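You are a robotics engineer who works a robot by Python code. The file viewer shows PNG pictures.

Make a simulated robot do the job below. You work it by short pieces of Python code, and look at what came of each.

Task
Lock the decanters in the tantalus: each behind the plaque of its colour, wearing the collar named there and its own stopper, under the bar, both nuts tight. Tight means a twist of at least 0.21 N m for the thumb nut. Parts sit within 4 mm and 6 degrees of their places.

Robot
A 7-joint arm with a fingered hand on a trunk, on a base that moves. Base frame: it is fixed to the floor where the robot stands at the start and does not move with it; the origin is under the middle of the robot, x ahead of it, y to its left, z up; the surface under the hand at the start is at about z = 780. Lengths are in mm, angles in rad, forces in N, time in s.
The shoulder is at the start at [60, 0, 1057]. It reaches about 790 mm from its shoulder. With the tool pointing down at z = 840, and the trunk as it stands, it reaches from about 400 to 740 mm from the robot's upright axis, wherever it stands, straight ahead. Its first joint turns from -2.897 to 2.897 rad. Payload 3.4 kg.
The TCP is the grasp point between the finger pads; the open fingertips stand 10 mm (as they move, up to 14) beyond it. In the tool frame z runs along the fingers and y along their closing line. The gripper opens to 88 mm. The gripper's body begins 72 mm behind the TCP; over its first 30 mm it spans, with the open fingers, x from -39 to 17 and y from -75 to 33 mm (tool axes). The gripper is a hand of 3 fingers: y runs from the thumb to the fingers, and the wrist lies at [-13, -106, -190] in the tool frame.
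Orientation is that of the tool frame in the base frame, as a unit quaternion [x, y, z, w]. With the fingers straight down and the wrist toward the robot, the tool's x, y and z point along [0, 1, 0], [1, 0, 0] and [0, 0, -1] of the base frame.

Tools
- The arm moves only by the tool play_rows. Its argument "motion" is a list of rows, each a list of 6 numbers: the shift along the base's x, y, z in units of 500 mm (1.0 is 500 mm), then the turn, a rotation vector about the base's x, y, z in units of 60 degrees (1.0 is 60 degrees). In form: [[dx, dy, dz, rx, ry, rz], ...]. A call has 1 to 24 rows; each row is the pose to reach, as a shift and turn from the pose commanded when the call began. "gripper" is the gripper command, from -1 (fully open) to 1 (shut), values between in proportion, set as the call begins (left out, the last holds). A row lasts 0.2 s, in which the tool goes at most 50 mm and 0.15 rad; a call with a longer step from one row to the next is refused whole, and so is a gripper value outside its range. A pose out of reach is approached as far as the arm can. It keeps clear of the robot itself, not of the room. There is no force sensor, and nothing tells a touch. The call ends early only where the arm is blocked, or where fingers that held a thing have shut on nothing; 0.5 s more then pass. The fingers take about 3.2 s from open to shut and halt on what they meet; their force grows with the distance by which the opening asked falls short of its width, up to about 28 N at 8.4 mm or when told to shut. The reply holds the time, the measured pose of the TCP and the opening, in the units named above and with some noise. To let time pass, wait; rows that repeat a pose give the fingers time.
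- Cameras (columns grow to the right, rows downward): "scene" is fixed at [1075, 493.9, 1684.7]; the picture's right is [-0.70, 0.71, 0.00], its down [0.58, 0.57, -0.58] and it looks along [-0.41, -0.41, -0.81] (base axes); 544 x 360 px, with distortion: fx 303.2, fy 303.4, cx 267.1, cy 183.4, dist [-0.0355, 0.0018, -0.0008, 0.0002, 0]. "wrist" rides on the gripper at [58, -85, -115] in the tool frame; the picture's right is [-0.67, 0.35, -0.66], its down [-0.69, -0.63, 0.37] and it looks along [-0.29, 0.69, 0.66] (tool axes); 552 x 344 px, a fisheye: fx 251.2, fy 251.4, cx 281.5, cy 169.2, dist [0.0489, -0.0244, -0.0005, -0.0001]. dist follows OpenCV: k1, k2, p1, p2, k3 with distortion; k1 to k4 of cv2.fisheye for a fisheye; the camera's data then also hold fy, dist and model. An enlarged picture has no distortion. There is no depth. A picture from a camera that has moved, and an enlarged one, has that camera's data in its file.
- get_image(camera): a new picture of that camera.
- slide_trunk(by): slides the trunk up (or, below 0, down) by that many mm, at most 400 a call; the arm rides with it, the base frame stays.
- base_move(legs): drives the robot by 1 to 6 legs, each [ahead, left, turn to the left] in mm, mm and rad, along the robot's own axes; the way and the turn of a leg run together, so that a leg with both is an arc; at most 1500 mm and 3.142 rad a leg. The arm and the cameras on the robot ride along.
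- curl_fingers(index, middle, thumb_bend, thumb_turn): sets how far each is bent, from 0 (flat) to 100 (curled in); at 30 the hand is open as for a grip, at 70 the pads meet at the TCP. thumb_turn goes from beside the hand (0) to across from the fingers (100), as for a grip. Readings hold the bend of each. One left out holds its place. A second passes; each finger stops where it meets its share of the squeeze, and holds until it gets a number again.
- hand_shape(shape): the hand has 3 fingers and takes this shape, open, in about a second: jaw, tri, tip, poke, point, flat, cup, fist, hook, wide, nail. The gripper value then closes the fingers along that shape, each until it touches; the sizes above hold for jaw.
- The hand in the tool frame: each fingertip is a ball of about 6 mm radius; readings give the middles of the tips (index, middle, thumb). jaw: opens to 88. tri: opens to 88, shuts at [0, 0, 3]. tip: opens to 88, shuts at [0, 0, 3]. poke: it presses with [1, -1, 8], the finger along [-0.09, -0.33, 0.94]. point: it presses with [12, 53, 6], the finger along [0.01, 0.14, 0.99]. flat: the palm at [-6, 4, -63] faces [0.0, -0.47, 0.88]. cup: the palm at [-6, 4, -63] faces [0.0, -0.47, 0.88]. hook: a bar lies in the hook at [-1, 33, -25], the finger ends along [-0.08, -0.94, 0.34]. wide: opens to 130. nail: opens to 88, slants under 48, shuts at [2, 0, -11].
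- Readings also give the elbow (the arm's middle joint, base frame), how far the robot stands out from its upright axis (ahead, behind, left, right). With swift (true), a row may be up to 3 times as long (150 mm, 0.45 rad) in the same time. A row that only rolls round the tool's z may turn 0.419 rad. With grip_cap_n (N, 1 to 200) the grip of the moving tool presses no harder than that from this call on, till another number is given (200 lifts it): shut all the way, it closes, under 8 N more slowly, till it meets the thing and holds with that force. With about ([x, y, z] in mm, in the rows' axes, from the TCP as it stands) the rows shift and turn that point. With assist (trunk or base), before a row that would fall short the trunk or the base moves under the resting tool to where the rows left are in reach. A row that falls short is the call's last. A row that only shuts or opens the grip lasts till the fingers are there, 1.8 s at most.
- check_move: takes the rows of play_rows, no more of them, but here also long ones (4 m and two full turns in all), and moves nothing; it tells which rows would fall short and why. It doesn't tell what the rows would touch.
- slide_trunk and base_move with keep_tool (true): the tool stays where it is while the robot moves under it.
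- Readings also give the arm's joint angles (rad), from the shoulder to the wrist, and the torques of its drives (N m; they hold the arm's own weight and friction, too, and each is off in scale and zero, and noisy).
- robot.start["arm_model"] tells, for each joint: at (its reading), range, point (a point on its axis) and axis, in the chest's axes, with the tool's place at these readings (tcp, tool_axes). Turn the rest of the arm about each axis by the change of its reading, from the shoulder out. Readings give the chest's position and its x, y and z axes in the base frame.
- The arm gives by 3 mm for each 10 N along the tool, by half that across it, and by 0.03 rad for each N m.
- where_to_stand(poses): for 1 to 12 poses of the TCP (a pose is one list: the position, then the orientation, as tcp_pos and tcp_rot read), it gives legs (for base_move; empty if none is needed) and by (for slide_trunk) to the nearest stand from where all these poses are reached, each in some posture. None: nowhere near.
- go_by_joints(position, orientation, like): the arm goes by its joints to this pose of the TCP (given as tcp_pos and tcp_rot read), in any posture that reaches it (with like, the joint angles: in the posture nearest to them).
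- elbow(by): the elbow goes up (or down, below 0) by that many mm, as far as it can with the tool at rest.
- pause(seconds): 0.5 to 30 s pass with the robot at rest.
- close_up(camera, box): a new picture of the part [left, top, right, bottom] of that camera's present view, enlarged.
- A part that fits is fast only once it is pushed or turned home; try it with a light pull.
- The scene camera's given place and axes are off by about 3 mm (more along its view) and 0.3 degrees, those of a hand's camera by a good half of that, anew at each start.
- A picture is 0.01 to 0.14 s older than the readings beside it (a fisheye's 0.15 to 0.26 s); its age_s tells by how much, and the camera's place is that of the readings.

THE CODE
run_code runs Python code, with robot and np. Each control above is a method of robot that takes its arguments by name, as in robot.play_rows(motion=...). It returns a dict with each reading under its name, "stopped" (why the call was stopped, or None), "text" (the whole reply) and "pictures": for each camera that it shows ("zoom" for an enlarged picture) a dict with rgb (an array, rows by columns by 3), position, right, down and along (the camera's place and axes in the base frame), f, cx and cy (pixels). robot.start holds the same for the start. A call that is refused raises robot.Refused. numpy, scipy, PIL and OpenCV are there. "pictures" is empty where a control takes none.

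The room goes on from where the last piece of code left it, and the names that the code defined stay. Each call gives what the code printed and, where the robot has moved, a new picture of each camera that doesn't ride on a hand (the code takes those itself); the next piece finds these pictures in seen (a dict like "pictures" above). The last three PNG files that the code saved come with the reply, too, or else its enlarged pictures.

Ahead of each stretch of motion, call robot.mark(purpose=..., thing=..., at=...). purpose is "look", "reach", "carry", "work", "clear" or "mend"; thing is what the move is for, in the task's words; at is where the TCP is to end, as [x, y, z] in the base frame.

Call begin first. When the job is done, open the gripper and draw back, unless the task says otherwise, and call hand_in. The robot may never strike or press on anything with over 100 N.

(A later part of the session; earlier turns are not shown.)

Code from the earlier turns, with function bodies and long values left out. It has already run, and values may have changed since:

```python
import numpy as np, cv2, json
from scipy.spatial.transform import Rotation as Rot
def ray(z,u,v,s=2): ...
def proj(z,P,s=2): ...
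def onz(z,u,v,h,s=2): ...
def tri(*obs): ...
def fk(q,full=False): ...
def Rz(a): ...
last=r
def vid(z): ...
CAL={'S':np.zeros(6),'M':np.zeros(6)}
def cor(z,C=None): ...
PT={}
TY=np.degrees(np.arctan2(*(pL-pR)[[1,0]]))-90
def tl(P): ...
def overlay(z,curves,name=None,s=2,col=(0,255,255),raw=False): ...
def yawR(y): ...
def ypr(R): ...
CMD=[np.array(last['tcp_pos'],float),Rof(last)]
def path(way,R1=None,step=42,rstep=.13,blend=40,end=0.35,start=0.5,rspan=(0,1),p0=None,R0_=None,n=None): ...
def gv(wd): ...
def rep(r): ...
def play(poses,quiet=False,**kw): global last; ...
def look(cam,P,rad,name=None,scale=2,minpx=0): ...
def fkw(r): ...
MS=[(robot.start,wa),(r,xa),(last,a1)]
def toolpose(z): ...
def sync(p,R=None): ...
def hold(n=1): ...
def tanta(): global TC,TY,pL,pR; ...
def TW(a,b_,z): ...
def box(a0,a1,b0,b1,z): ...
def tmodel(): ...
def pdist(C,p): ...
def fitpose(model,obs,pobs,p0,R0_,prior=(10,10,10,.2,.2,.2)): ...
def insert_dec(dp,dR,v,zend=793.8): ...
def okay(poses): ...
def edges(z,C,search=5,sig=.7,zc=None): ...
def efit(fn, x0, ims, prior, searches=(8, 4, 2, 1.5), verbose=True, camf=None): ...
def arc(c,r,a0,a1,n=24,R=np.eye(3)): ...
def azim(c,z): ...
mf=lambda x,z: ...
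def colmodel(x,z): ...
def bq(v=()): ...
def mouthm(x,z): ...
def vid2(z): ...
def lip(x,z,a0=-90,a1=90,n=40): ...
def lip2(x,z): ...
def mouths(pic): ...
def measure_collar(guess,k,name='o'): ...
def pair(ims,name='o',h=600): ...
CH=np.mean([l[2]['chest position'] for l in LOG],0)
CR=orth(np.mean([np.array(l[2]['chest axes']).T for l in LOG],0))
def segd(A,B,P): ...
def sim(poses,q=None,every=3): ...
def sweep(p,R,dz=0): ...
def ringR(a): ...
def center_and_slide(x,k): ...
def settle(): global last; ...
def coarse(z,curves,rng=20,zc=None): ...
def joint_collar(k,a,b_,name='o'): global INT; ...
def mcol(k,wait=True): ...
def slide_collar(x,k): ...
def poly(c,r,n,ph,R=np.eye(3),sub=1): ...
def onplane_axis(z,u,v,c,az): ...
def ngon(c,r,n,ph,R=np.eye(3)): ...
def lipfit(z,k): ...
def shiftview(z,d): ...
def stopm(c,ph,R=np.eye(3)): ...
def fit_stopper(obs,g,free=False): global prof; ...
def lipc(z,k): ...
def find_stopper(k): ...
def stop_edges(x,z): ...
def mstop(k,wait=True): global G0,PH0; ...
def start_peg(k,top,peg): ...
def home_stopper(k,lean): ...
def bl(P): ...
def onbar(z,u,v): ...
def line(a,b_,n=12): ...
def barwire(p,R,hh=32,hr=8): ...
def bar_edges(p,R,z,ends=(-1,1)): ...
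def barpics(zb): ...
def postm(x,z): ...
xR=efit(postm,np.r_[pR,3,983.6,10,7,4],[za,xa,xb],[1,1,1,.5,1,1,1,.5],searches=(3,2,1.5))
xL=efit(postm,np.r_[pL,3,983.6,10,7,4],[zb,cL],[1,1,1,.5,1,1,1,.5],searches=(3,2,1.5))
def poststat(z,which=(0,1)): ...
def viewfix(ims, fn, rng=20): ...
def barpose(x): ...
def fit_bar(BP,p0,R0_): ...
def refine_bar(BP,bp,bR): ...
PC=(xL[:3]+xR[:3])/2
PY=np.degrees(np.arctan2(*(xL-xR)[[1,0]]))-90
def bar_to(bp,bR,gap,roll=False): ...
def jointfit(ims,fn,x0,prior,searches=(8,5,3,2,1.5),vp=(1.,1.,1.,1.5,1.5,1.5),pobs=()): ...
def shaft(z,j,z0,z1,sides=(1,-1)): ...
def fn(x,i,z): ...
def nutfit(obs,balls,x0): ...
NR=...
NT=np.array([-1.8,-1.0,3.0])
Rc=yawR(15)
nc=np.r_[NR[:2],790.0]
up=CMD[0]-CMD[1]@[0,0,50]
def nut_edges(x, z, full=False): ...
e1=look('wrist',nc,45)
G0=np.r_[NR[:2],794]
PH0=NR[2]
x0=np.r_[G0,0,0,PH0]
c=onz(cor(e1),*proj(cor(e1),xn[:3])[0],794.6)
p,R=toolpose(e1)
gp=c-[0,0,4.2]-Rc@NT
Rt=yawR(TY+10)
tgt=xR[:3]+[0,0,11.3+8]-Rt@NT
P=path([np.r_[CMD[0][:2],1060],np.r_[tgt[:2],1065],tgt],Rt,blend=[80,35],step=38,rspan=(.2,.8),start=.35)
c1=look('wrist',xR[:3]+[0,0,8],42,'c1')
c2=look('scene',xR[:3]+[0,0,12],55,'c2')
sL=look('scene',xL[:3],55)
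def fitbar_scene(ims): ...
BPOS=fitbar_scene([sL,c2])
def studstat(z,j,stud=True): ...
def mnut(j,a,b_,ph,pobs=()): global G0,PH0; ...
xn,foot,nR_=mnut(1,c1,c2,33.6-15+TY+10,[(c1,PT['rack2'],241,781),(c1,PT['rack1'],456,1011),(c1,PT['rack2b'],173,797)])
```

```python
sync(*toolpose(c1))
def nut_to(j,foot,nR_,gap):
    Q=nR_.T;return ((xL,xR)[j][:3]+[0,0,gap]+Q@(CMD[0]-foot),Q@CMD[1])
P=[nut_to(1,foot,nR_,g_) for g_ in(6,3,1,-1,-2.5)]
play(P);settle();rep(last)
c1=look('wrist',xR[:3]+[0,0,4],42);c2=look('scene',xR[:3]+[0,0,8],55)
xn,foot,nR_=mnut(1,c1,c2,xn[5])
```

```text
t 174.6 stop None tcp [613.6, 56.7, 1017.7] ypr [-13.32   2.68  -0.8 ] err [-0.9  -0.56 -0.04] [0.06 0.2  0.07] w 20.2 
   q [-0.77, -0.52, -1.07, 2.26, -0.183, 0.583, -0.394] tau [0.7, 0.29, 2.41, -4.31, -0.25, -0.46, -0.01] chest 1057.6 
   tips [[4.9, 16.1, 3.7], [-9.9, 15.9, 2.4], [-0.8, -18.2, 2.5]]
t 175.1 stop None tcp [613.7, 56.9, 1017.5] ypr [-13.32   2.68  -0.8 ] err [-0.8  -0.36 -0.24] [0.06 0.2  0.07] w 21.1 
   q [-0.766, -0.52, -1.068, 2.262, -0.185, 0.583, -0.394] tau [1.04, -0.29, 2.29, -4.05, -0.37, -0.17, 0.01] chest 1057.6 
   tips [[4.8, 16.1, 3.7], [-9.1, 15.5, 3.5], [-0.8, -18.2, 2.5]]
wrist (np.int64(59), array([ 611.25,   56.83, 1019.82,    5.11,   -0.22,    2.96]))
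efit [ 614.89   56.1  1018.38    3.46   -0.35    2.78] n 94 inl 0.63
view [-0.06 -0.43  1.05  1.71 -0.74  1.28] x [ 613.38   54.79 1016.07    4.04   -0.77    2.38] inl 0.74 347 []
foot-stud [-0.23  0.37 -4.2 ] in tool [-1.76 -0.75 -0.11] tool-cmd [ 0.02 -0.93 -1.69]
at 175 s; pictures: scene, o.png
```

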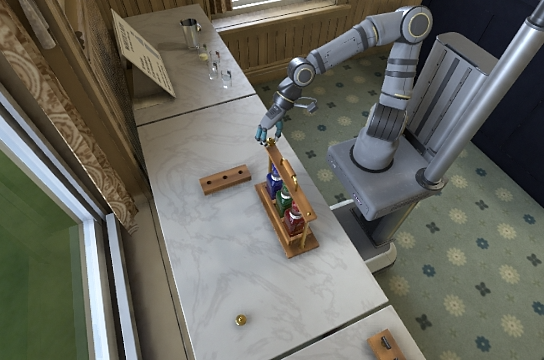

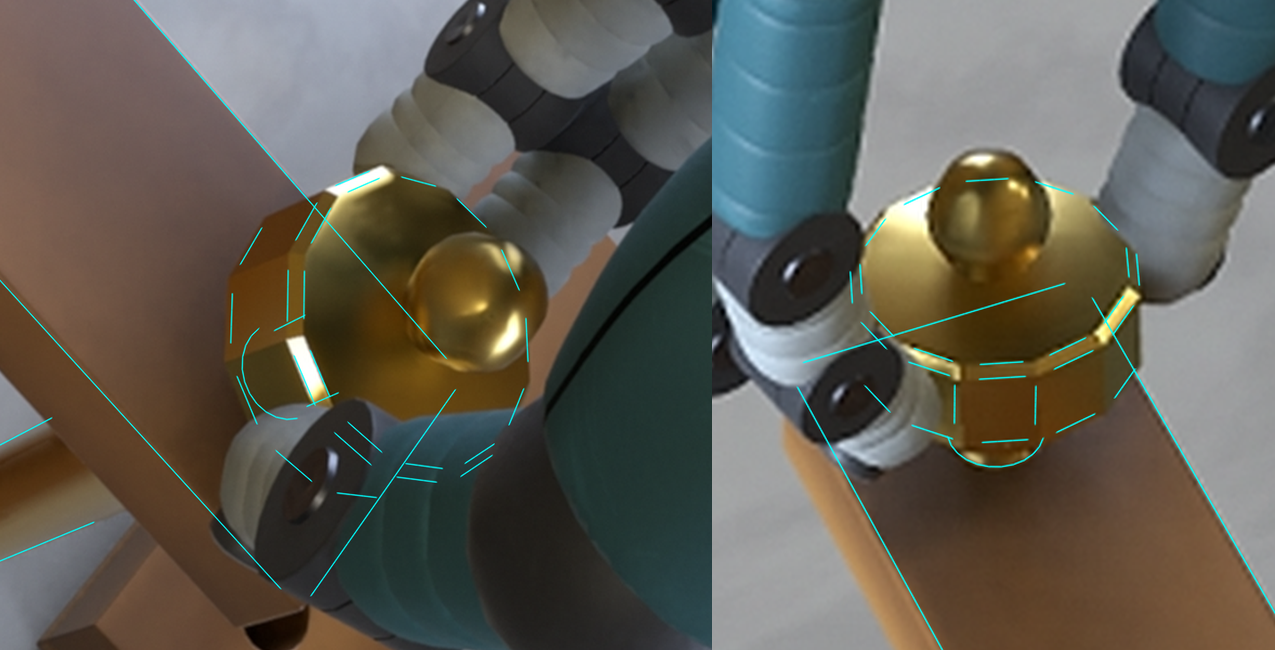

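```python
robot.mark(purpose='work',thing='thumb nut',at=(CMD[0]-[0,0,5]).tolist())
play([(CMD[0]+[.2,1.0,-.3],CMD[1]),(CMD[0]+[.2,1.0,-1.2],CMD[1])]);settle();rep(last)
def studstat(z,j,stud=False):
    X=(xL,xR)[j];s=(1,-1)[j];c=np.array([X[0],X[1],0.]);a=azim(c,z);n=Rz(a)@[0,1,0];p,R=BPOS
    cs=[line([t*15.75,s*85,0],[t*15.75,s*143,0],20)@R.T+p for t in(1,-1)]+[line([-14,s*145.8,0],[14,s*145.8,0],14)@R.T+p]
    if STUD: cs+=[line(c+t*n*3.95+[0,0,996.5],c+t*n*3.95+[0,0,1002],8) for t in(1,-1)]+[arc(p+R@[0,s*130.2,0],4.75,a+100,a+260,12)]
    return cs+shaft(z,j,880,950)
STUD=False
c1=look('wrist',xR[:3]+[0,0,4],42);c2=look('scene',xR[:3]+[0,0,8],55);sL=look('scene',xL[:3],55);BPOS=fitbar_scene([sL,c2])
xn,foot,nR_=mnut(1,c1,c2,xn[5])
```

```text
t 175.7 stop None tcp [613.4, 57.1, 1017.3] ypr [-13.49   2.68  -0.81] err [-1.3  -1.16  0.76] [ 0.06  0.2  -0.09] w 21.0 
   q [-0.764, -0.52, -1.065, 2.264, -0.185, 0.581, -0.393] tau [0.64, 0.41, 2.79, -3.66, -0.16, -0.15, 0.05] chest 1057.6 
   tips [[4.8, 16.2, 3.8], [-9.1, 15.5, 3.5], [-0.8, -18.2, 2.5]]
t 176.2 stop None tcp [614.3, 57.2, 1016.2] ypr [-13.49   2.68  -0.81] err [-0.4  -1.06 -0.34] [ 0.06  0.2  -0.09] w 20.1 
   q [-0.768, -0.518, -1.066, 2.264, -0.185, 0.579, -0.393] tau [0.49, 0.15, 2.52, -5.07, -0.21, -0.36, 0.0] chest 1057.6 
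   tips [[5.9, 16.1, 3.9], [-9.1, 15.5, 3.5], [-0.8, -18.2, 2.5]]
efit [664.72 175.51 -22.96] n 106 inl 0.88
wrist (np.int64(57), array([ 612.27,   56.41, 1017.51,    3.19,    0.54,    4.75]))
efit [ 614.42   55.81 1016.73    3.62    0.41    4.63] n 93 inl 0.59
view [ 0.26  1.12 -0.04  0.1  -0.21  0.33] x [ 613.57   55.09 1015.61    2.51   -0.26    4.3 ] inl 0.82 298 []
foot-stud [-0.18  0.27 -4.69] in tool [-1.78 -0.35 -0.4 ] tool-cmd [-0.38 -1.51 -1.24]
at 176 s; pictures: scene, o.png
```

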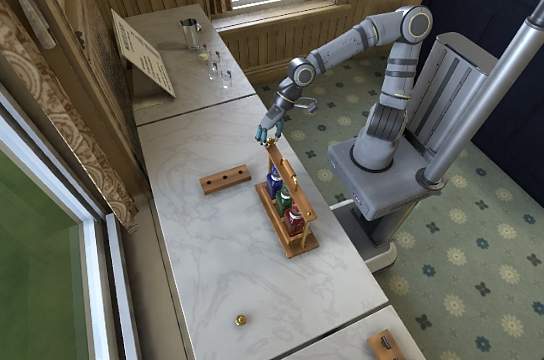

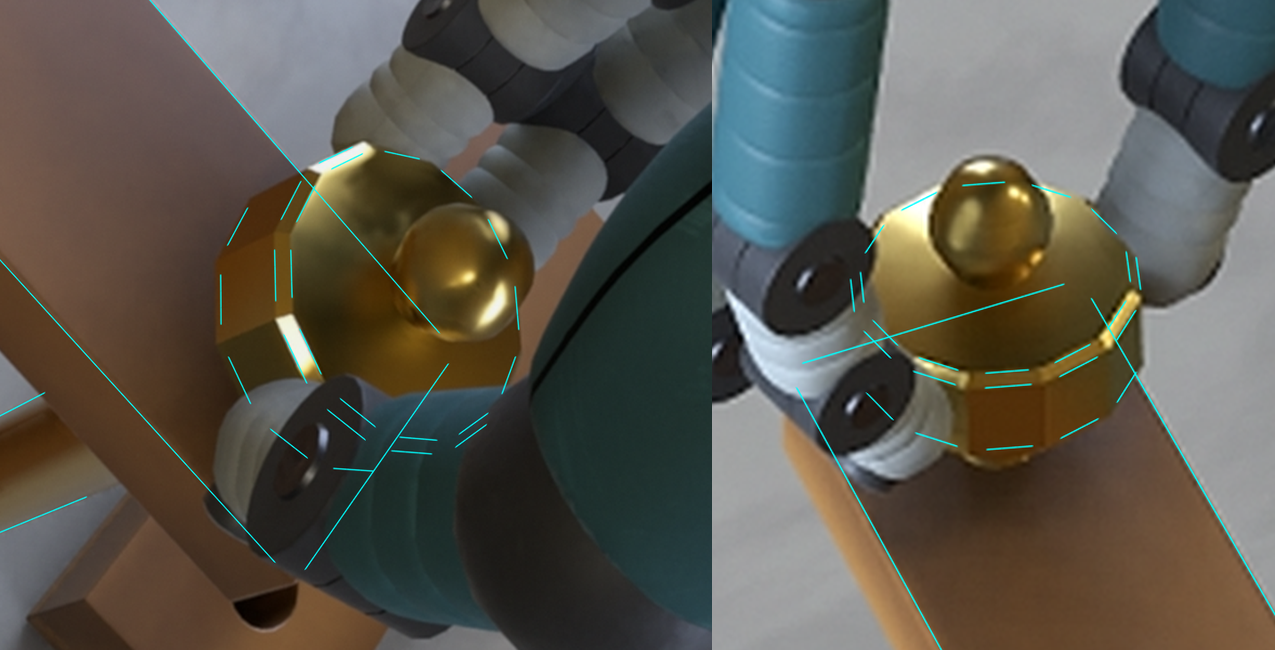

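```python
def turn(axis,deg,dz=0,shift=(0,0),rate=8.2,level=False,ease=True):
    n=int(np.ceil(abs(deg)/rate+(1 if ease else 0)));w=np.ones(n)
    if ease: w[0]=w[-1]=.5
    T=np.cumsum(w)/w.sum();ax=np.r_[axis[:2],CMD[0][2]];out=[]
    tilt=Rot.from_matrix(yawR(ypr(CMD[1])[0])@CMD[1].T).as_rotvec()*level
    for t in T:
        Q=Rz(deg*t)@Rot.from_rotvec(tilt*t).as_matrix()
        out.append((ax+Q@(CMD[0]-ax)+np.r_[np.array(shift)*min(1,4*t),dz*t],Q@CMD[1]))
    return out
axis=CMD[0]+CMD[1]@[-1.8,-.4,3]
P=turn(axis,-135,-2.5,(.25,.45),level=True);print(len(P));okay(P)
play(P);settle();rep(last)
c1=look('wrist',xR[:3]+[0,0,4],42,'c1');c2=look('scene',xR[:3]+[0,0,8],55,'c2')
```

```text
18
t 180.3 stop None tcp [614.2, 55.4, 1014.6] ypr [-148.41   -0.2     0.11] err [-0.54 -0.19  0.64] [-0.2   0.11 -0.02] w 21.0 
   q [0.082, 0.237, 0.093, 1.766, -0.529, 1.562, 2.328] tau [-0.07, -8.04, 0.42, -2.48, -0.04, 0.32, 0.08] chest 1057.6 
   tips [[6.4, 14.7, 3.7], [-9.1, 15.5, 3.5], [-0.7, -17.9, 1.4]]
t 180.8 stop None tcp [614.1, 55.4, 1014.6] ypr [-148.41   -0.16   -0.04] err [-0.64 -0.19  0.64] [-0.16 -0.04 -0.02] w 21.0 
   q [0.082, 0.236, 0.093, 1.768, -0.529, 1.562, 2.328] tau [0.0, -7.64, 0.49, -2.62, -0.04, 0.46, 0.02] chest 1058.3 
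   tips [[6.4, 14.7, 3.7], [-9.1, 15.5, 3.5], [-0.7, -17.9, 1.4]]
at 181 s; pictures: scene, c1.png, c2.png
```

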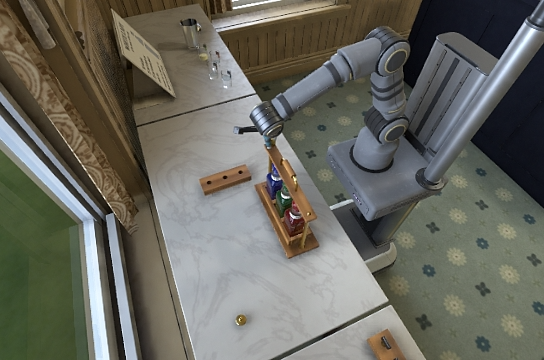

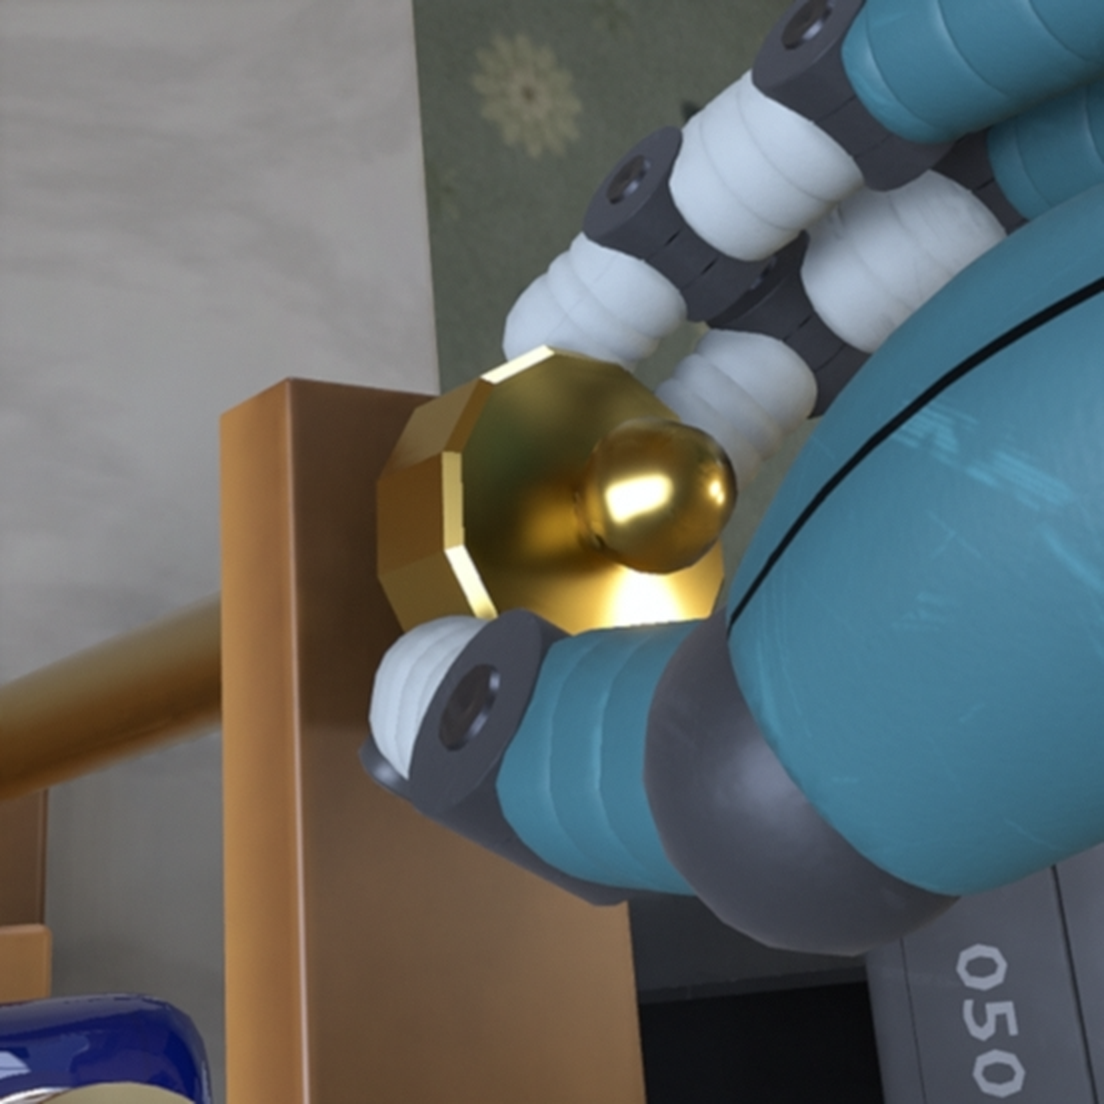

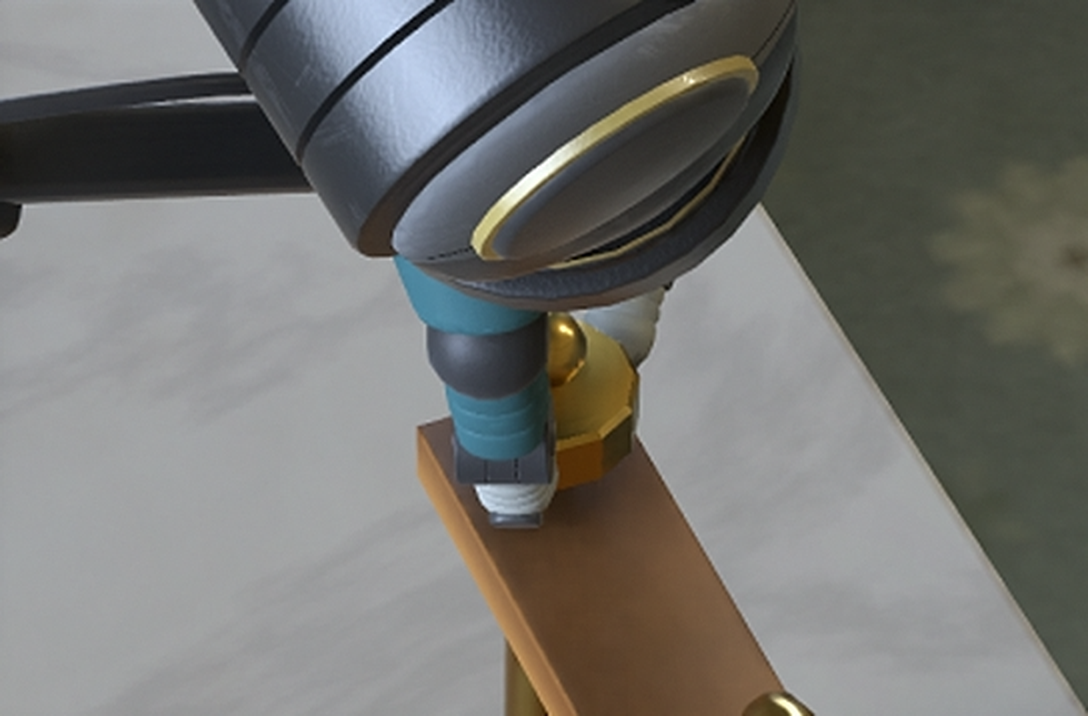

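```python
def nutstate(j,z0,name='o'):
    # nut on the stud's axis: height and phase from both cameras; also whether the frame has moved
    global G0,PH0,BPOS
    X=(xL,xR)[j];a=look('wrist',X[:3]+[0,0,4],42);b_=look('scene',X[:3]+[0,0,8],55);o_=look('scene',(xR,xL)[j][:3],55)
    BPOS=fitbar_scene([o_,b_])
    CAL[vid(a)]=np.zeros(6);shiftview(a,coarse(a,studstat(cor(a),j),20))
    G0=np.r_[X[:2],z0];best=None
    for PH0 in (0,7.5,15,22.5):
        x0=np.r_[G0,0,0,PH0];x0[:3]+=coarse(a,nut_edges(x0,cor(a)),20)
        xw=efit(nut_edges,x0,[a],[1,1,1,4,4,10],searches=(6,3,2),verbose=False)
        zc=cor(a);sc=sum((np.abs(((proj(zc,C,1)-E)*n).sum(1))[ok]<.6).sum() for C in nut_edges(xw,zc) for E,n,ok in [edges(a,C,2)])
        if best is None or sc>best[0]: best=(sc,xw)
    xw=best[1];PH0=xw[5]
    o,d=ray(cor(a),*proj(cor(a),xw[:3])[0]);t=(X[:2]-o[:2])@d[:2]/(d[:2]@d[:2]);P=o+t*d
    fn=lambda x,i,z:nut_edges(x,z)+studstat(z,j)
    x=jointfit([a,b_],fn,np.r_[P,xw[3:]],[.5,.5,3,4,4,5],searches=(5,3,2,1.5))
    p,R=toolpose(a)
    print('nut z',x[2].round(2),'xy off',x[:2]-X[:2],'tilt',x[3:5],'phase',(x[5]%30).round(1),'phase in hand',((x[5]-ypr(R)[0])%30).round(1),'in tool',R.T@(x[:3]-p),'tool-cmd',p-CMD[0])
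    pair([overlay(a,fn(x,0,cor(a)))[200:880,150:900],overlay(b_,fn(x,1,cor(b_)),s=3)[300:900,560:1080]],name,h=520)
    return x,p,R
x,p,R=nutstate(1,1014);print('before: phase in hand',(4.3+13.45)%30)
```

```text
efit [664.7  175.48 -22.96] n 106 inl 0.86
view [ 0.13 -1.16  1.45  0.66 -0.29  0.35] x [ 613.48   55.28 1013.69    0.3     1.42  -10.37] inl 0.81 280 []
nut z 1013.69 xy off [-0.34 -0.22] tilt [0.3  1.42] phase 19.6 phase in hand 18.1 in tool [-2.37 -0.34 -0.31] tool-cmd [-0.31 -2.51 -0.57]
before: phase in hand 17.75
at 181 s; pictures: o.png
```

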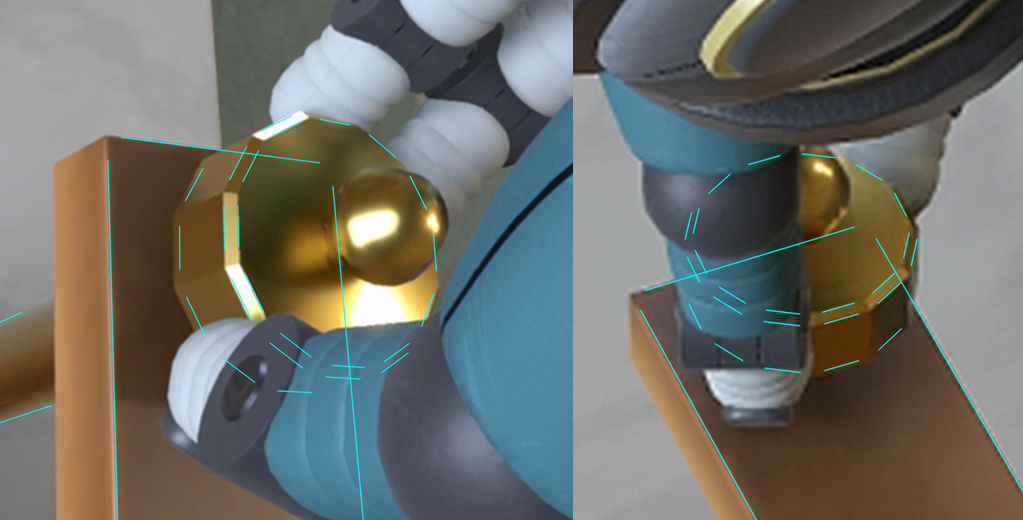

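```python
def turn_back(axis,deg,dz=0):
    global last
    play(hold(),gripper=gv(40),quiet=True)
    P=turn(axis,deg,0,rate=16);okay(P)
    ab=np.r_[axis[:2],CMD[0][2]]-CMD[0]
    T=np.unwrap([np.radians(ypr(R)[0]-ypr(CMD[1])[0]) for _,R in [CMD]+P])[1:]
    try:
        r=robot.play_rows(motion=[[0,0,0,0,0,float(t/(np.pi/3))] for t in T],about=ab.tolist());last=r
        if r['stopped']: print(r['text']);raise RuntimeError('stopped')
        sync(*P[-1])
    except robot.Refused as e:
        print('refused',e);play(turn(axis,deg),quiet=True)
    settle();rep(last)
axis=CMD[0]+CMD[1]@[-2.0,-.4,3];print(axis)
turn_back(axis,178)
x,p,R=nutstate(1,1013.7)
```

```text
[ 614.03   57.5  1010.96]
t 185.9 stop None tcp [613.0, 59.7, 1012.0] ypr [29.84 -0.3   0.17] err [-0.39  0.26 -1.96] [-0.3   0.17  0.23] w 39.9 
   q [-1.211, -0.695, -1.452, 2.014, -0.117, 0.962, -1.161] tau [-0.15, 3.52, 4.4, -3.11, 0.3, -0.11, 0.06] chest 1055.6 
   tips [[4.4, 26.0, 4.2], [-9.9, 25.2, 2.9], [0.6, -26.4, 3.3]]
efit [664.73 175.49 -22.95] n 102 inl 0.81
view [-1.74 -0.16  1.37  0.62 -0.52 -0.02] x [ 613.16   55.79 1014.31    0.93   -0.69   -9.75] inl 0.73 307 []
nut z 1014.31 xy off [-0.66  0.28] tilt [ 0.93 -0.69] phase 20.3 phase in hand 20.5 in tool [-3.01 -0.   -2.25] tool-cmd [-1.72 -1.05 -1.92]
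at 186 s; pictures: scene, o.png
```

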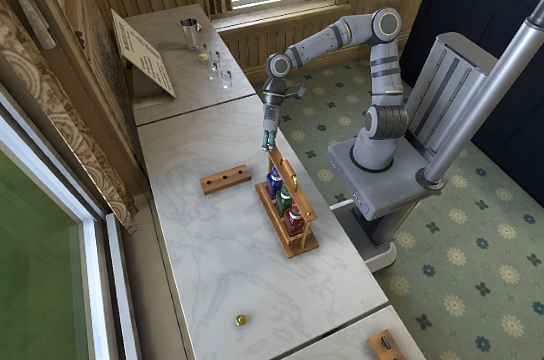

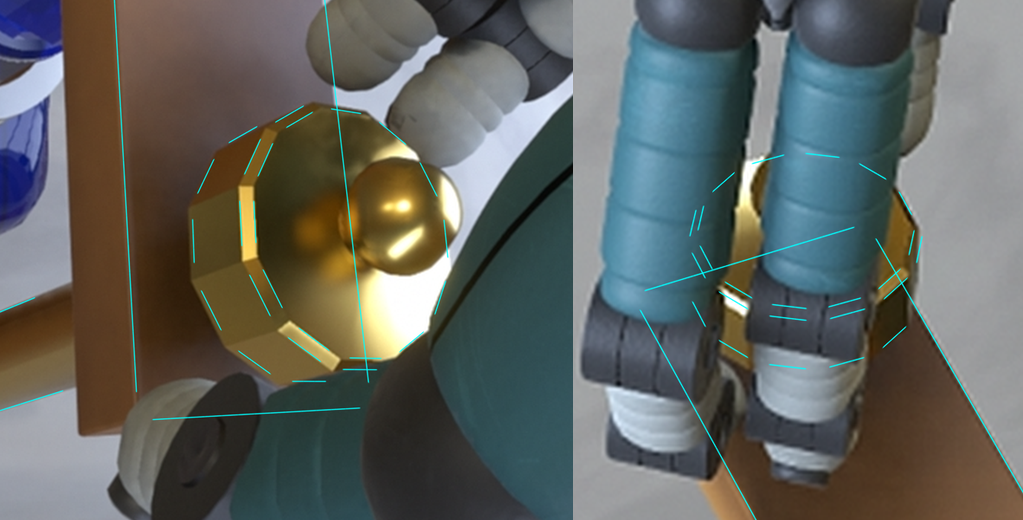

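```python
WT=np.array([-2.0,-0.5,-1.2])
def regrip(x,p,R,cap):
    d=(x[:3]-R@WT)-p;print('shift',d);sync(p)
    play([(CMD[0]+d,CMD[1])],gripper=gv(33),quiet=True)
    play(hold(),gripper=1,grip_cap_n=cap)
regrip(x,p,R,16)
axis=CMD[0]+CMD[1]@WT
P=turn(axis,-165,-2.0);okay(P)
play(P);settle();rep(last)
x,p,R=nutstate(1,1012)
```

```text
shift [ 0.93 -0.62  1.05]
t 188.0 stop None tcp [612.6, 57.6, 1012.8] ypr [29.84 -0.3   0.17] err [-0.   -0.17 -0.3 ] [-0.3   0.17  0.23] w 24.2 
   q [-1.218, -0.695, -1.456, 2.007, -0.117, 0.965, -1.161] tau [0.01, 3.62, 4.21, -3.78, 0.15, -0.15, 0.09] chest 1055.6 
   tips [[4.8, 17.2, 3.3], [-9.9, 15.4, 2.8], [0.4, -17.7, 1.5]]
t 192.8 stop None tcp [615.4, 54.2, 1012.3] ypr [-134.92   -0.15   -0.06] err [1.2  0.19 1.2 ] [-0.15 -0.06  0.47] w 22.3 
   q [0.169, 0.161, 0.211, 1.869, -0.62, 1.45, 2.189] tau [-0.5, -6.69, 0.56, -3.65, -0.11, -0.03, 0.12] chest 1055.7 
   tips [[4.0, 16.5, 3.1], [-8.6, 15.8, 3.1], [0.4, -17.7, 1.5]]
t 193.3 stop None tcp [615.4, 54.2, 1012.3] ypr [-135.03   -0.15   -0.06] err [1.2  0.19 1.2 ] [-0.15 -0.06  0.36] w 22.3 
   q [0.169, 0.161, 0.211, 1.869, -0.62, 1.45, 2.19] tau [-0.36, -7.04, 0.82, -3.42, -0.16, -0.07, 0.08] chest 1055.7 
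   tips [[4.0, 16.5, 3.1], [-8.6, 15.8, 3.1], [0.4, -17.7, 1.5]]
efit [664.71 175.48 -22.96] n 98 inl 0.87
view [-0.73  0.27  1.1   0.64 -0.41  0.51] x [ 613.7    55.19 1013.12   -0.56    0.96    2.38] inl 0.83 276 []
nut z 1013.12 xy off [-0.12 -0.32] tilt [-0.56  0.96] phase 2.4 phase in hand 17.4 in tool [-2.8  -0.4  -0.64] tool-cmd [ 1.19 -1.08  1.39]
at 193 s; pictures: scene, o.png
```

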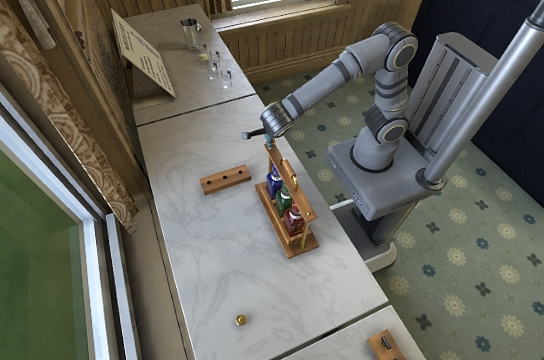

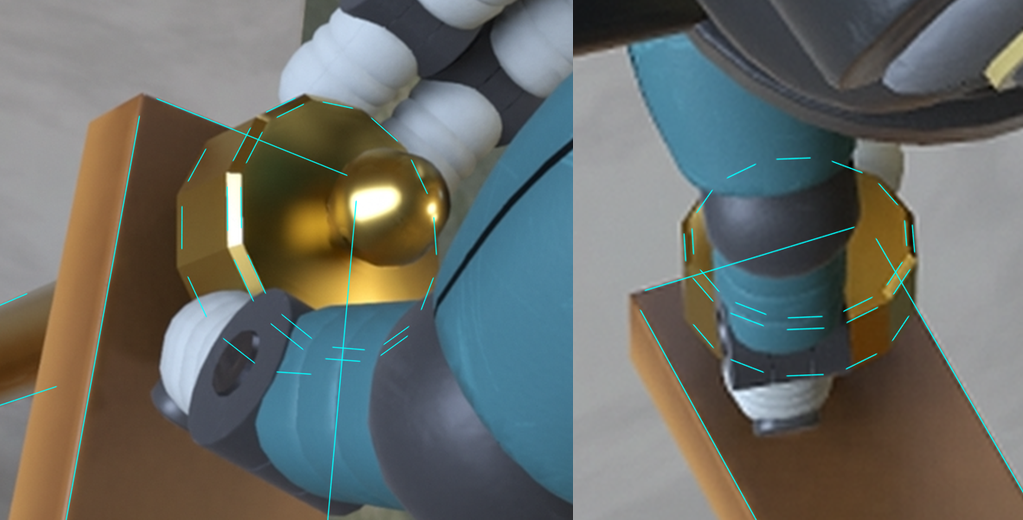

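```python
axis=CMD[0]+CMD[1]@WT
turn_back(axis,180)
x,p,R=nutstate(1,1013,'o2')
regrip(x,p,R,16)
axis=CMD[0]+CMD[1]@WT
P=turn(axis,-186,-1.0);okay(P);print(len(P))
play(P);settle();rep(last)
x,p,R=nutstate(1,1012)
```

```text
t 198.3 stop None tcp [613.2, 56.7, 1012.7] ypr [44.72 -0.26 -0.02] err [ 1.09 -0.86  1.6 ] [-0.26 -0.02  0.11] w 40.0 
   q [-1.374, -0.693, -1.588, 1.892, -0.068, 1.127, -1.408] tau [-0.08, 4.47, 4.59, -2.97, 0.36, -0.03, 0.09] chest 1055.6 
   tips [[4.6, 26.5, 2.4], [-10.4, 26.0, 4.2], [-0.2, -26.9, 1.4]]
efit [664.7  175.46 -22.96] n 95 inl 0.89
view [-1.93  0.29  2.43 -0.43 -0.94 -1.34] x [ 613.77   55.74 1012.43   -0.12   -0.02    3.19] inl 0.8 293 []
nut z 1012.43 xy off [-0.05  0.24] tilt [-0.12 -0.02] phase 3.2 phase in hand 18.6 in tool [-1.32 -1.47 -3.33] tool-cmd [ 1.77  0.13 -2.01]
shift [-1.16 -0.18  2.13]
t 200.4 stop None tcp [614.3, 56.8, 1014.3] ypr [44.72 -0.26 -0.02] err [ 1.58 -0.7   3.08] [-0.26 -0.02  0.11] w 23.0 
   q [-1.367, -0.693, -1.583, 1.892, -0.066, 1.133, -1.41] tau [0.05, 4.18, 4.53, -3.63, 0.31, -0.05, 0.08] chest 1055.6 
   tips [[4.3, 15.9, 3.0], [-9.1, 17.1, 3.3], [-0.1, -17.1, 1.4]]
would fall short: row 23, 24 (row 23: joint 6, 7 at its end (1 is at the shoulder); short by 2.0 mm and 0.942 rad; another posture of the arm reaches the last pose; with assist the robot looks for a place from which the rows are in reach)
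fingertips at the last pose, as now bent (base frame): [[604.0, 40.0, 1011.0], [595.0, 51.0, 1011.0], [627.0, 65.0, 1012.0]]
Traceback (most recent call last):
  File "code91", line 7, in <module>
    P=turn(axis,-186,-1.0);okay(P);print(len(P))
                           ~~~~^^^
  File "code26", line 8, in okay
    if not t.startswith('every row'): print(t);raise RuntimeError('not in reach')
                                               ^^^^^^^^^^^^^^^^^^^^^^^^^^^^^^^^^^
RuntimeError: not in reach
at 200 s; pictures: scene, o2.png
```

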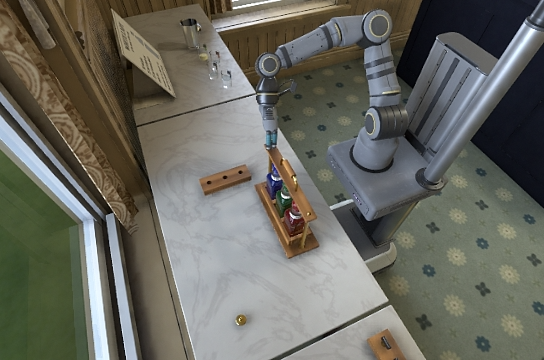

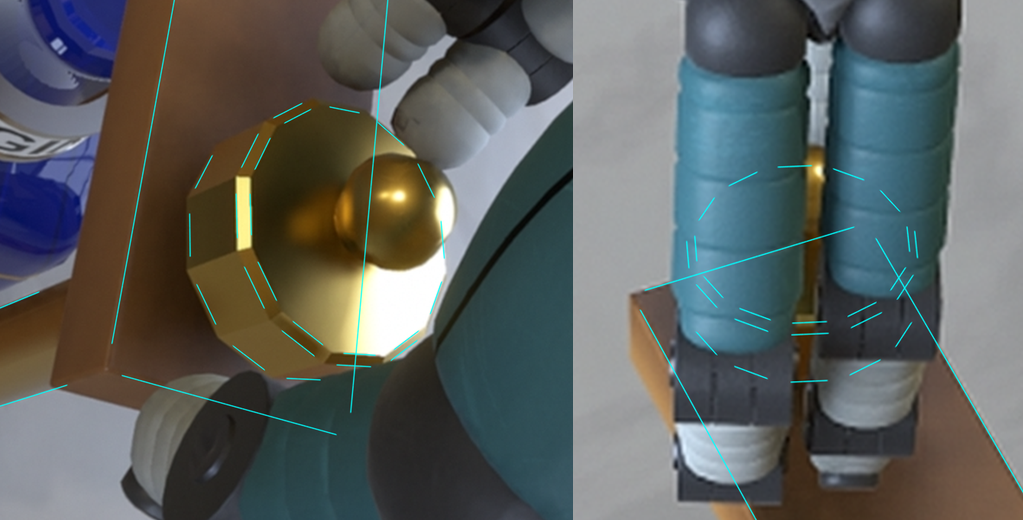

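```python
axis=CMD[0]+CMD[1]@[-2.4,-0.2,0]
P=turn(axis,-178,-1.2);okay(P);print(len(P))
play(P);settle();rep(last)
x,p,R=nutstate(1,1012)
```

```text
23
t 205.4 stop None tcp [617.3, 54.7, 1013.7] ypr [-133.54   -0.08   -0.21] err [1.43 0.84 3.68] [-0.08 -0.21 -0.15] w 21.5 
   q [0.248, 0.152, 0.297, 1.881, -0.634, 1.44, 2.176] tau [0.28, -7.65, -0.41, -4.35, -1.0, 0.28, 0.17] chest 1056.9 
   tips [[4.5, 16.4, 3.7], [-9.1, 17.1, 3.3], [0.1, -17.7, 2.7]]
t 205.9 stop None tcp [617.3, 54.6, 1013.7] ypr [-133.43   -0.15   -0.06] err [1.43 0.74 3.68] [-0.15 -0.06 -0.04] w 21.5 
   q [0.248, 0.152, 0.295, 1.881, -0.635, 1.44, 2.176] tau [0.66, -7.99, -0.3, -4.14, -1.0, 0.28, 0.17] chest 1056.9 
   tips [[4.5, 16.4, 3.7], [-9.1, 17.1, 3.3], [0.1, -17.7, 2.7]]
efit [664.72 175.52 -22.96] n 101 inl 0.87
view [ 0.72 -0.18  0.92  0.63  0.11 -0.03] x [ 613.9    55.26 1012.65   -1.57    0.26    3.29] inl 0.82 281 []
nut z 1012.65 xy off [ 0.08 -0.24] tilt [-1.57  0.26] phase 3.3 phase in hand 16.7 in tool [-2.96  0.32  0.28] tool-cmd [ 0.41 -0.4   2.92]
at 206 s; pictures: scene, o.png
```

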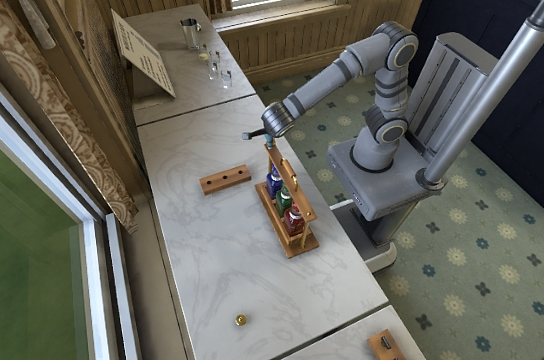

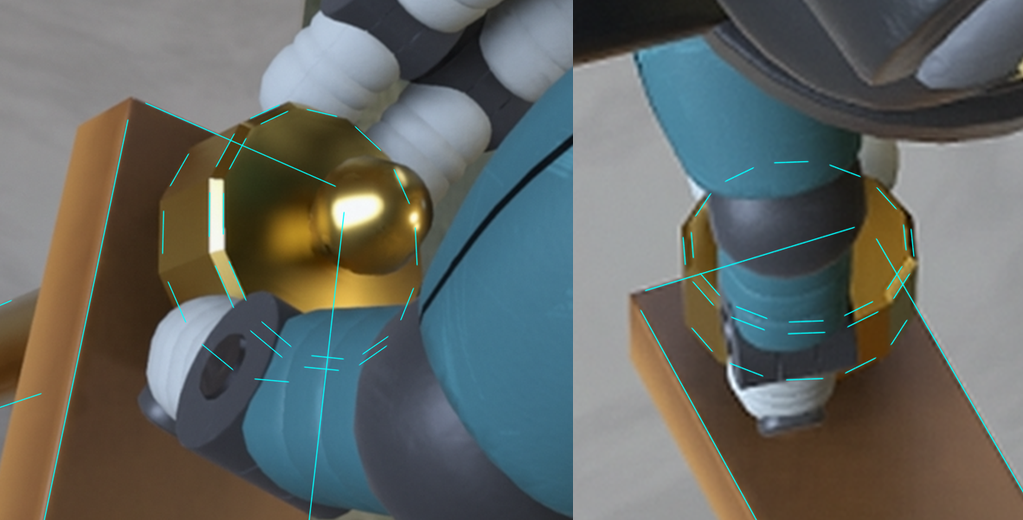

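```python
def wrench(rg,rf,at):
    q=np.array(rg['joint angles']);_,_,ps,ax=fk(q,True);ps=ps@CR.T+CH;ax=ax@CR.T
    J=np.c_[np.cross(ax,(at-ps)/1000),ax];dt=np.array(rg['joint torques'])-rf['joint torques'];sd=np.array([.45,.6,.35,.45,.07,.12,.045])
    A=np.vstack([J/sd[:,None],np.diag(1/np.array([10,10,10,.08,.08,1]))]);w=np.linalg.lstsq(A,np.r_[dt/sd,np.zeros(6)],rcond=None)[0]
    print('   dtau',dt,'F',w[:3],'M',w[3:],'sd Mz',np.sqrt(np.linalg.inv(A.T@A)[5,5]).round(2));return w
def turn_back(axis,deg,wait=True):
    global last
    rg=last;play(hold(),gripper=gv(40),quiet=True);wrench(rg,last,np.r_[axis[:2],1008])
    P=turn(axis,deg,0,rate=16);okay(P)
    ab=np.r_[axis[:2],CMD[0][2]]-CMD[0]
    T=np.unwrap([np.radians(ypr(R)[0]-ypr(CMD[1])[0]) for _,R in [CMD]+P])[1:]
    r=robot.play_rows(motion=[[0,0,0,0,0,float(t/(np.pi/3))] for t in T],about=ab.tolist());last=r
    if r['stopped']: print(r['text']);raise RuntimeError('stopped')
    sync(*P[-1])
def stroke(j,back,fwd,cap,z0,ab=(-2.0,-0.4,0),dz=-.6):
    turn_back(CMD[0]+CMD[1]@np.array(ab),back)
    play(hold(),gripper=1,grip_cap_n=cap)
    P=turn(CMD[0]+CMD[1]@[-2.0,-0.4,0],-fwd,dz);okay(P)
    play(P,quiet=True);settle();rep(last)
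    return nutstate(j,z0)
x,p,R=stroke(1,179,165,16,1012,ab=(-2.4,-.2,0),dz=-.9)
```

```text
dtau [ 0.87 -0.11 -1.02 -0.22 -0.58  0.05  0.12] F [-0.58 -2.9   0.25] M [-0.    0.   -0.06] sd Mz 0.07
t 213.0 stop None tcp [612.9, 58.9, 1013.3] ypr [45.95 -0.4  -0.08] err [0.21 1.42 3.28] [-0.4  -0.08  0.34] w 22.0 
   q [-1.381, -0.604, -1.644, 1.89, 0.038, 1.141, -1.511] tau [-0.01, 3.98, 4.17, -3.59, 0.34, -0.11, 0.04] chest 1057.3 
   tips [[5.1, 16.8, 2.9], [-10.2, 17.2, 4.2], [-0.3, -18.6, 1.8]]
t 218.4 stop None tcp [618.0, 54.3, 1011.7] ypr [-119.29    0.19   -0.17] err [ 2.62 -0.16  2.58] [ 0.19 -0.17  0.09] w 19.8 
   q [0.353, 0.058, 0.4, 1.995, -0.686, 1.29, 1.998] tau [0.37, -6.51, -0.01, -2.53, -0.22, 1.0, -0.04] chest 1057.0 
   tips [[4.9, 15.1, 3.4], [-9.4, 15.9, 2.9], [-0.3, -18.6, 1.8]]
efit [664.68 175.46 -22.96] n 104 inl 0.88
view [-0.18 -0.25  0.9   0.45 -0.11  0.52] x [ 614.13   55.34 1012.25   -2.58   -0.85  -12.38] inl 0.81 280 []
nut z 1012.25 xy off [ 0.32 -0.17] tilt [-2.58 -0.85] phase 17.6 phase in hand 16.9 in tool [-3.2  -0.42  0.08] tool-cmd [ 1.33 -1.05  3.22]
at 218 s; pictures: scene, o.png
```

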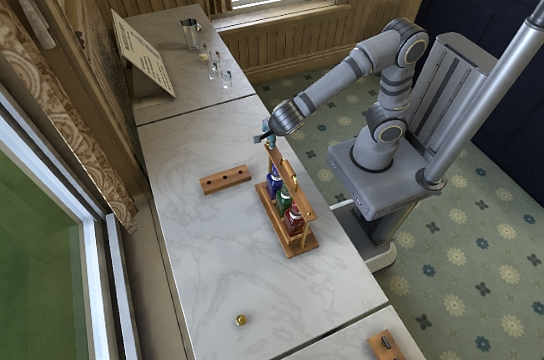

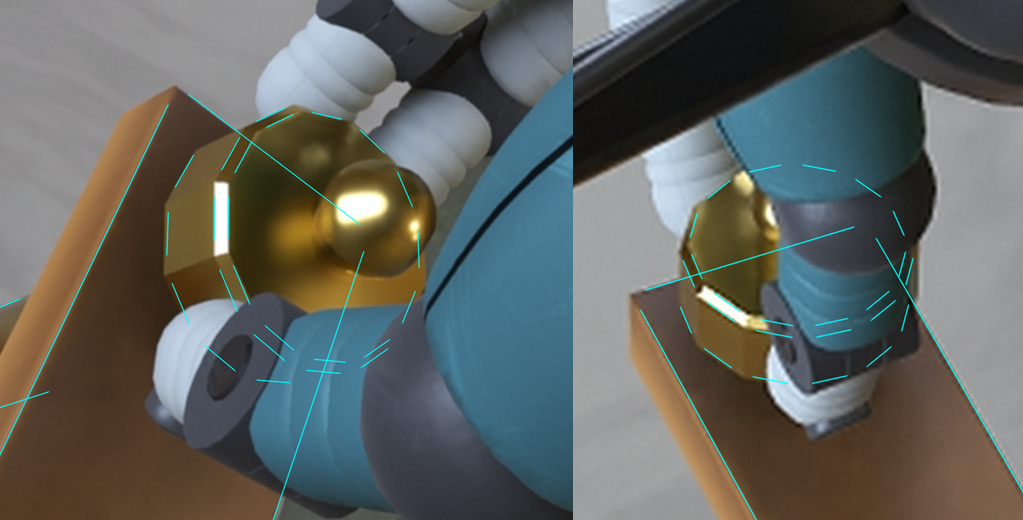

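```python
def turn_back(axis,deg,wait=True):
    global last
    rg=last;play(hold(),gripper=gv(40),quiet=True);w=wrench(rg,last,np.r_[axis[:2],1008])
    sh=np.clip(-w[:2]*.12,-.6,.6);axis=np.r_[axis[:2]+np.linalg.solve(np.eye(2)-Rz(deg)[:2,:2],sh),0]
    P=turn(axis,deg,0,rate=16);okay(P)
    ab=np.r_[axis[:2],CMD[0][2]]-CMD[0]
    T=np.unwrap([np.radians(ypr(R)[0]-ypr(CMD[1])[0]) for _,R in [CMD]+P])[1:]
    r=robot.play_rows(motion=[[0,0,0,0,0,float(t/(np.pi/3))] for t in T],about=ab.tolist());last=r
    if r['stopped']: print(r['text']);raise RuntimeError('stopped')
    sync(*P[-1])
x,p,R=stroke(1,150,165,18,1011.7,dz=-.7)
```

```text
dtau [ 0.11 -0.04 -0.29  1.51  0.3   0.91 -0.06] F [-3.76  1.99  0.24] M [-0.02  0.   -0.08] sd Mz 0.07
t 224.3 stop None tcp [612.6, 57.8, 1013.3] ypr [30.67 -0.26  0.01] err [-1.01  0.32  4.18] [-0.26  0.01  0.06] w 20.5 
   q [-1.213, -0.311, -1.648, 2.004, 0.38, 1.021, -1.578] tau [0.24, 1.26, 1.98, -3.71, 0.09, 0.14, 0.07] chest 1057.6 
   tips [[5.9, 17.3, 3.3], [-9.6, 16.8, 4.1], [0.1, -17.9, 1.9]]
t 229.6 stop None tcp [617.7, 54.0, 1013.2] ypr [-133.79   -0.26   -0.02] err [2.26 0.13 4.78] [-0.26 -0.02  0.6 ] w 18.4 
   q [0.405, 0.169, 0.466, 1.878, -0.66, 1.459, 2.204] tau [0.59, -8.03, 0.11, -3.69, -0.76, 0.35, 0.08] chest 1057.7 
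   tips [[4.7, 14.9, 3.3], [-9.7, 15.3, 4.3], [-0.3, -17.6, 2.6]]
efit [664.7  175.49 -22.96] n 99 inl 0.87
view [ 0.52 -0.75  0.14  0.13  0.21 -0.43] x [ 613.83   55.26 1011.61   -0.96    0.78    0.88] inl 0.81 275 []
nut z 1011.61 xy off [ 0.01 -0.25] tilt [-0.96  0.78] phase 0.9 phase in hand 14.8 in tool [-3.23 -0.24  0.43] tool-cmd [ 0.55 -1.02  3.63]
at 230 s; pictures: scene, o.png
```

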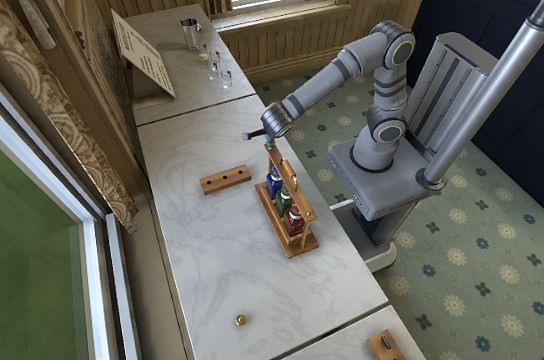

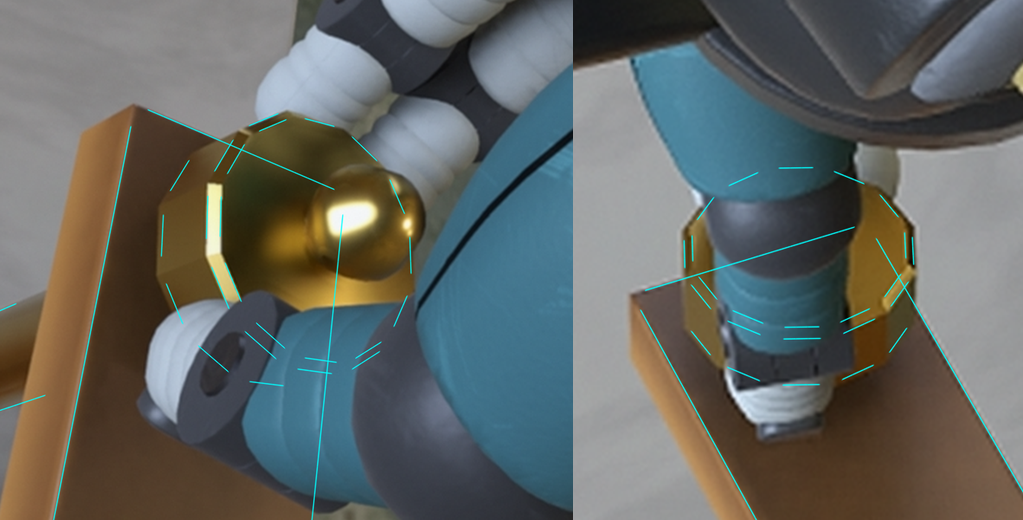

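```python
def stroke(j,back,fwd,cap,z0,ab=(-2.0,-0.4,0),dz=-.6,drop=0):
    turn_back(CMD[0]+CMD[1]@np.array(ab),back)
    if drop: play([(CMD[0]-[0,0,drop],CMD[1])],gripper=gv(33),quiet=True)
    play(hold(),gripper=1,grip_cap_n=cap)
    P=turn(CMD[0]+CMD[1]@[-2.0,-0.4,0],-fwd,dz);okay(P)
    play(P,quiet=True);rep(last);settle();rep(last)
    return nutstate(j,z0)
x,p,R=stroke(1,178,165,20,1011.2,dz=-.5,drop=1.2)
```

```text
dtau [ 0.83 -0.39 -0.85  0.21 -0.33  0.08  0.01] F [-1.02 -1.84 -0.3 ] M [ 0.01 -0.01  0.02] sd Mz 0.07
t 236.4 stop None tcp [612.1, 59.4, 1011.3] ypr [43.48 -0.12  0.3 ] err [-1.22  1.9   4.08] [-0.12  0.3  -0.13] w 19.7 
   q [-0.489, 0.295, -1.18, 1.909, 0.892, 1.44, -2.135] tau [0.9, -5.63, -1.73, -4.26, 0.17, -0.11, -0.07] chest 1057.7 
   tips [[5.5, 15.0, 3.1], [-9.7, 16.7, 4.1], [0.4, -17.1, 1.4]]
t 241.3 stop None tcp [618.0, 53.4, 1009.7] ypr [-120.96   -0.09   -0.33] err [ 2.09 -0.99  2.98] [-0.09 -0.33  0.43] w 18.7 
   q [0.461, 0.08, 0.517, 1.981, -0.696, 1.311, 2.037] tau [-0.23, -6.26, 0.48, -2.32, 0.04, 1.42, -0.09] chest 1055.8 
   tips [[6.4, 13.2, 3.5], [-8.9, 16.9, 3.7], [0.0, -17.8, 1.6]]
t 241.8 stop None tcp [618.0, 53.4, 1009.7] ypr [-120.96   -0.09   -0.33] err [ 2.09 -0.99  2.98] [-0.09 -0.33  0.43] w 18.7 
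   q [0.461, 0.08, 0.517, 1.981, -0.696, 1.311, 2.037] tau [-0.01, -6.73, 0.5, -2.13, 0.14, 1.35, -0.14] chest 1055.8 
   tips [[6.4, 13.2, 3.5], [-8.9, 16.9, 3.7], [0.0, -17.8, 1.6]]
efit [664.16 175.59 -22.99] n 102 inl 0.88
view [ 0.07 -0.54  0.92  0.63 -0.24  0.15] x [ 613.72   55.55 1011.33   -1.48   -1.45   -4.41] inl 0.86 272 []
nut z 1011.33 xy off [-0.1   0.05] tilt [-1.48 -1.45] phase 25.6 phase in hand 26.5 in tool [-5.11 -0.88 -1.32] tool-cmd [ 1.74 -2.22  3.31]
at 242 s; pictures: scene, o.png
```

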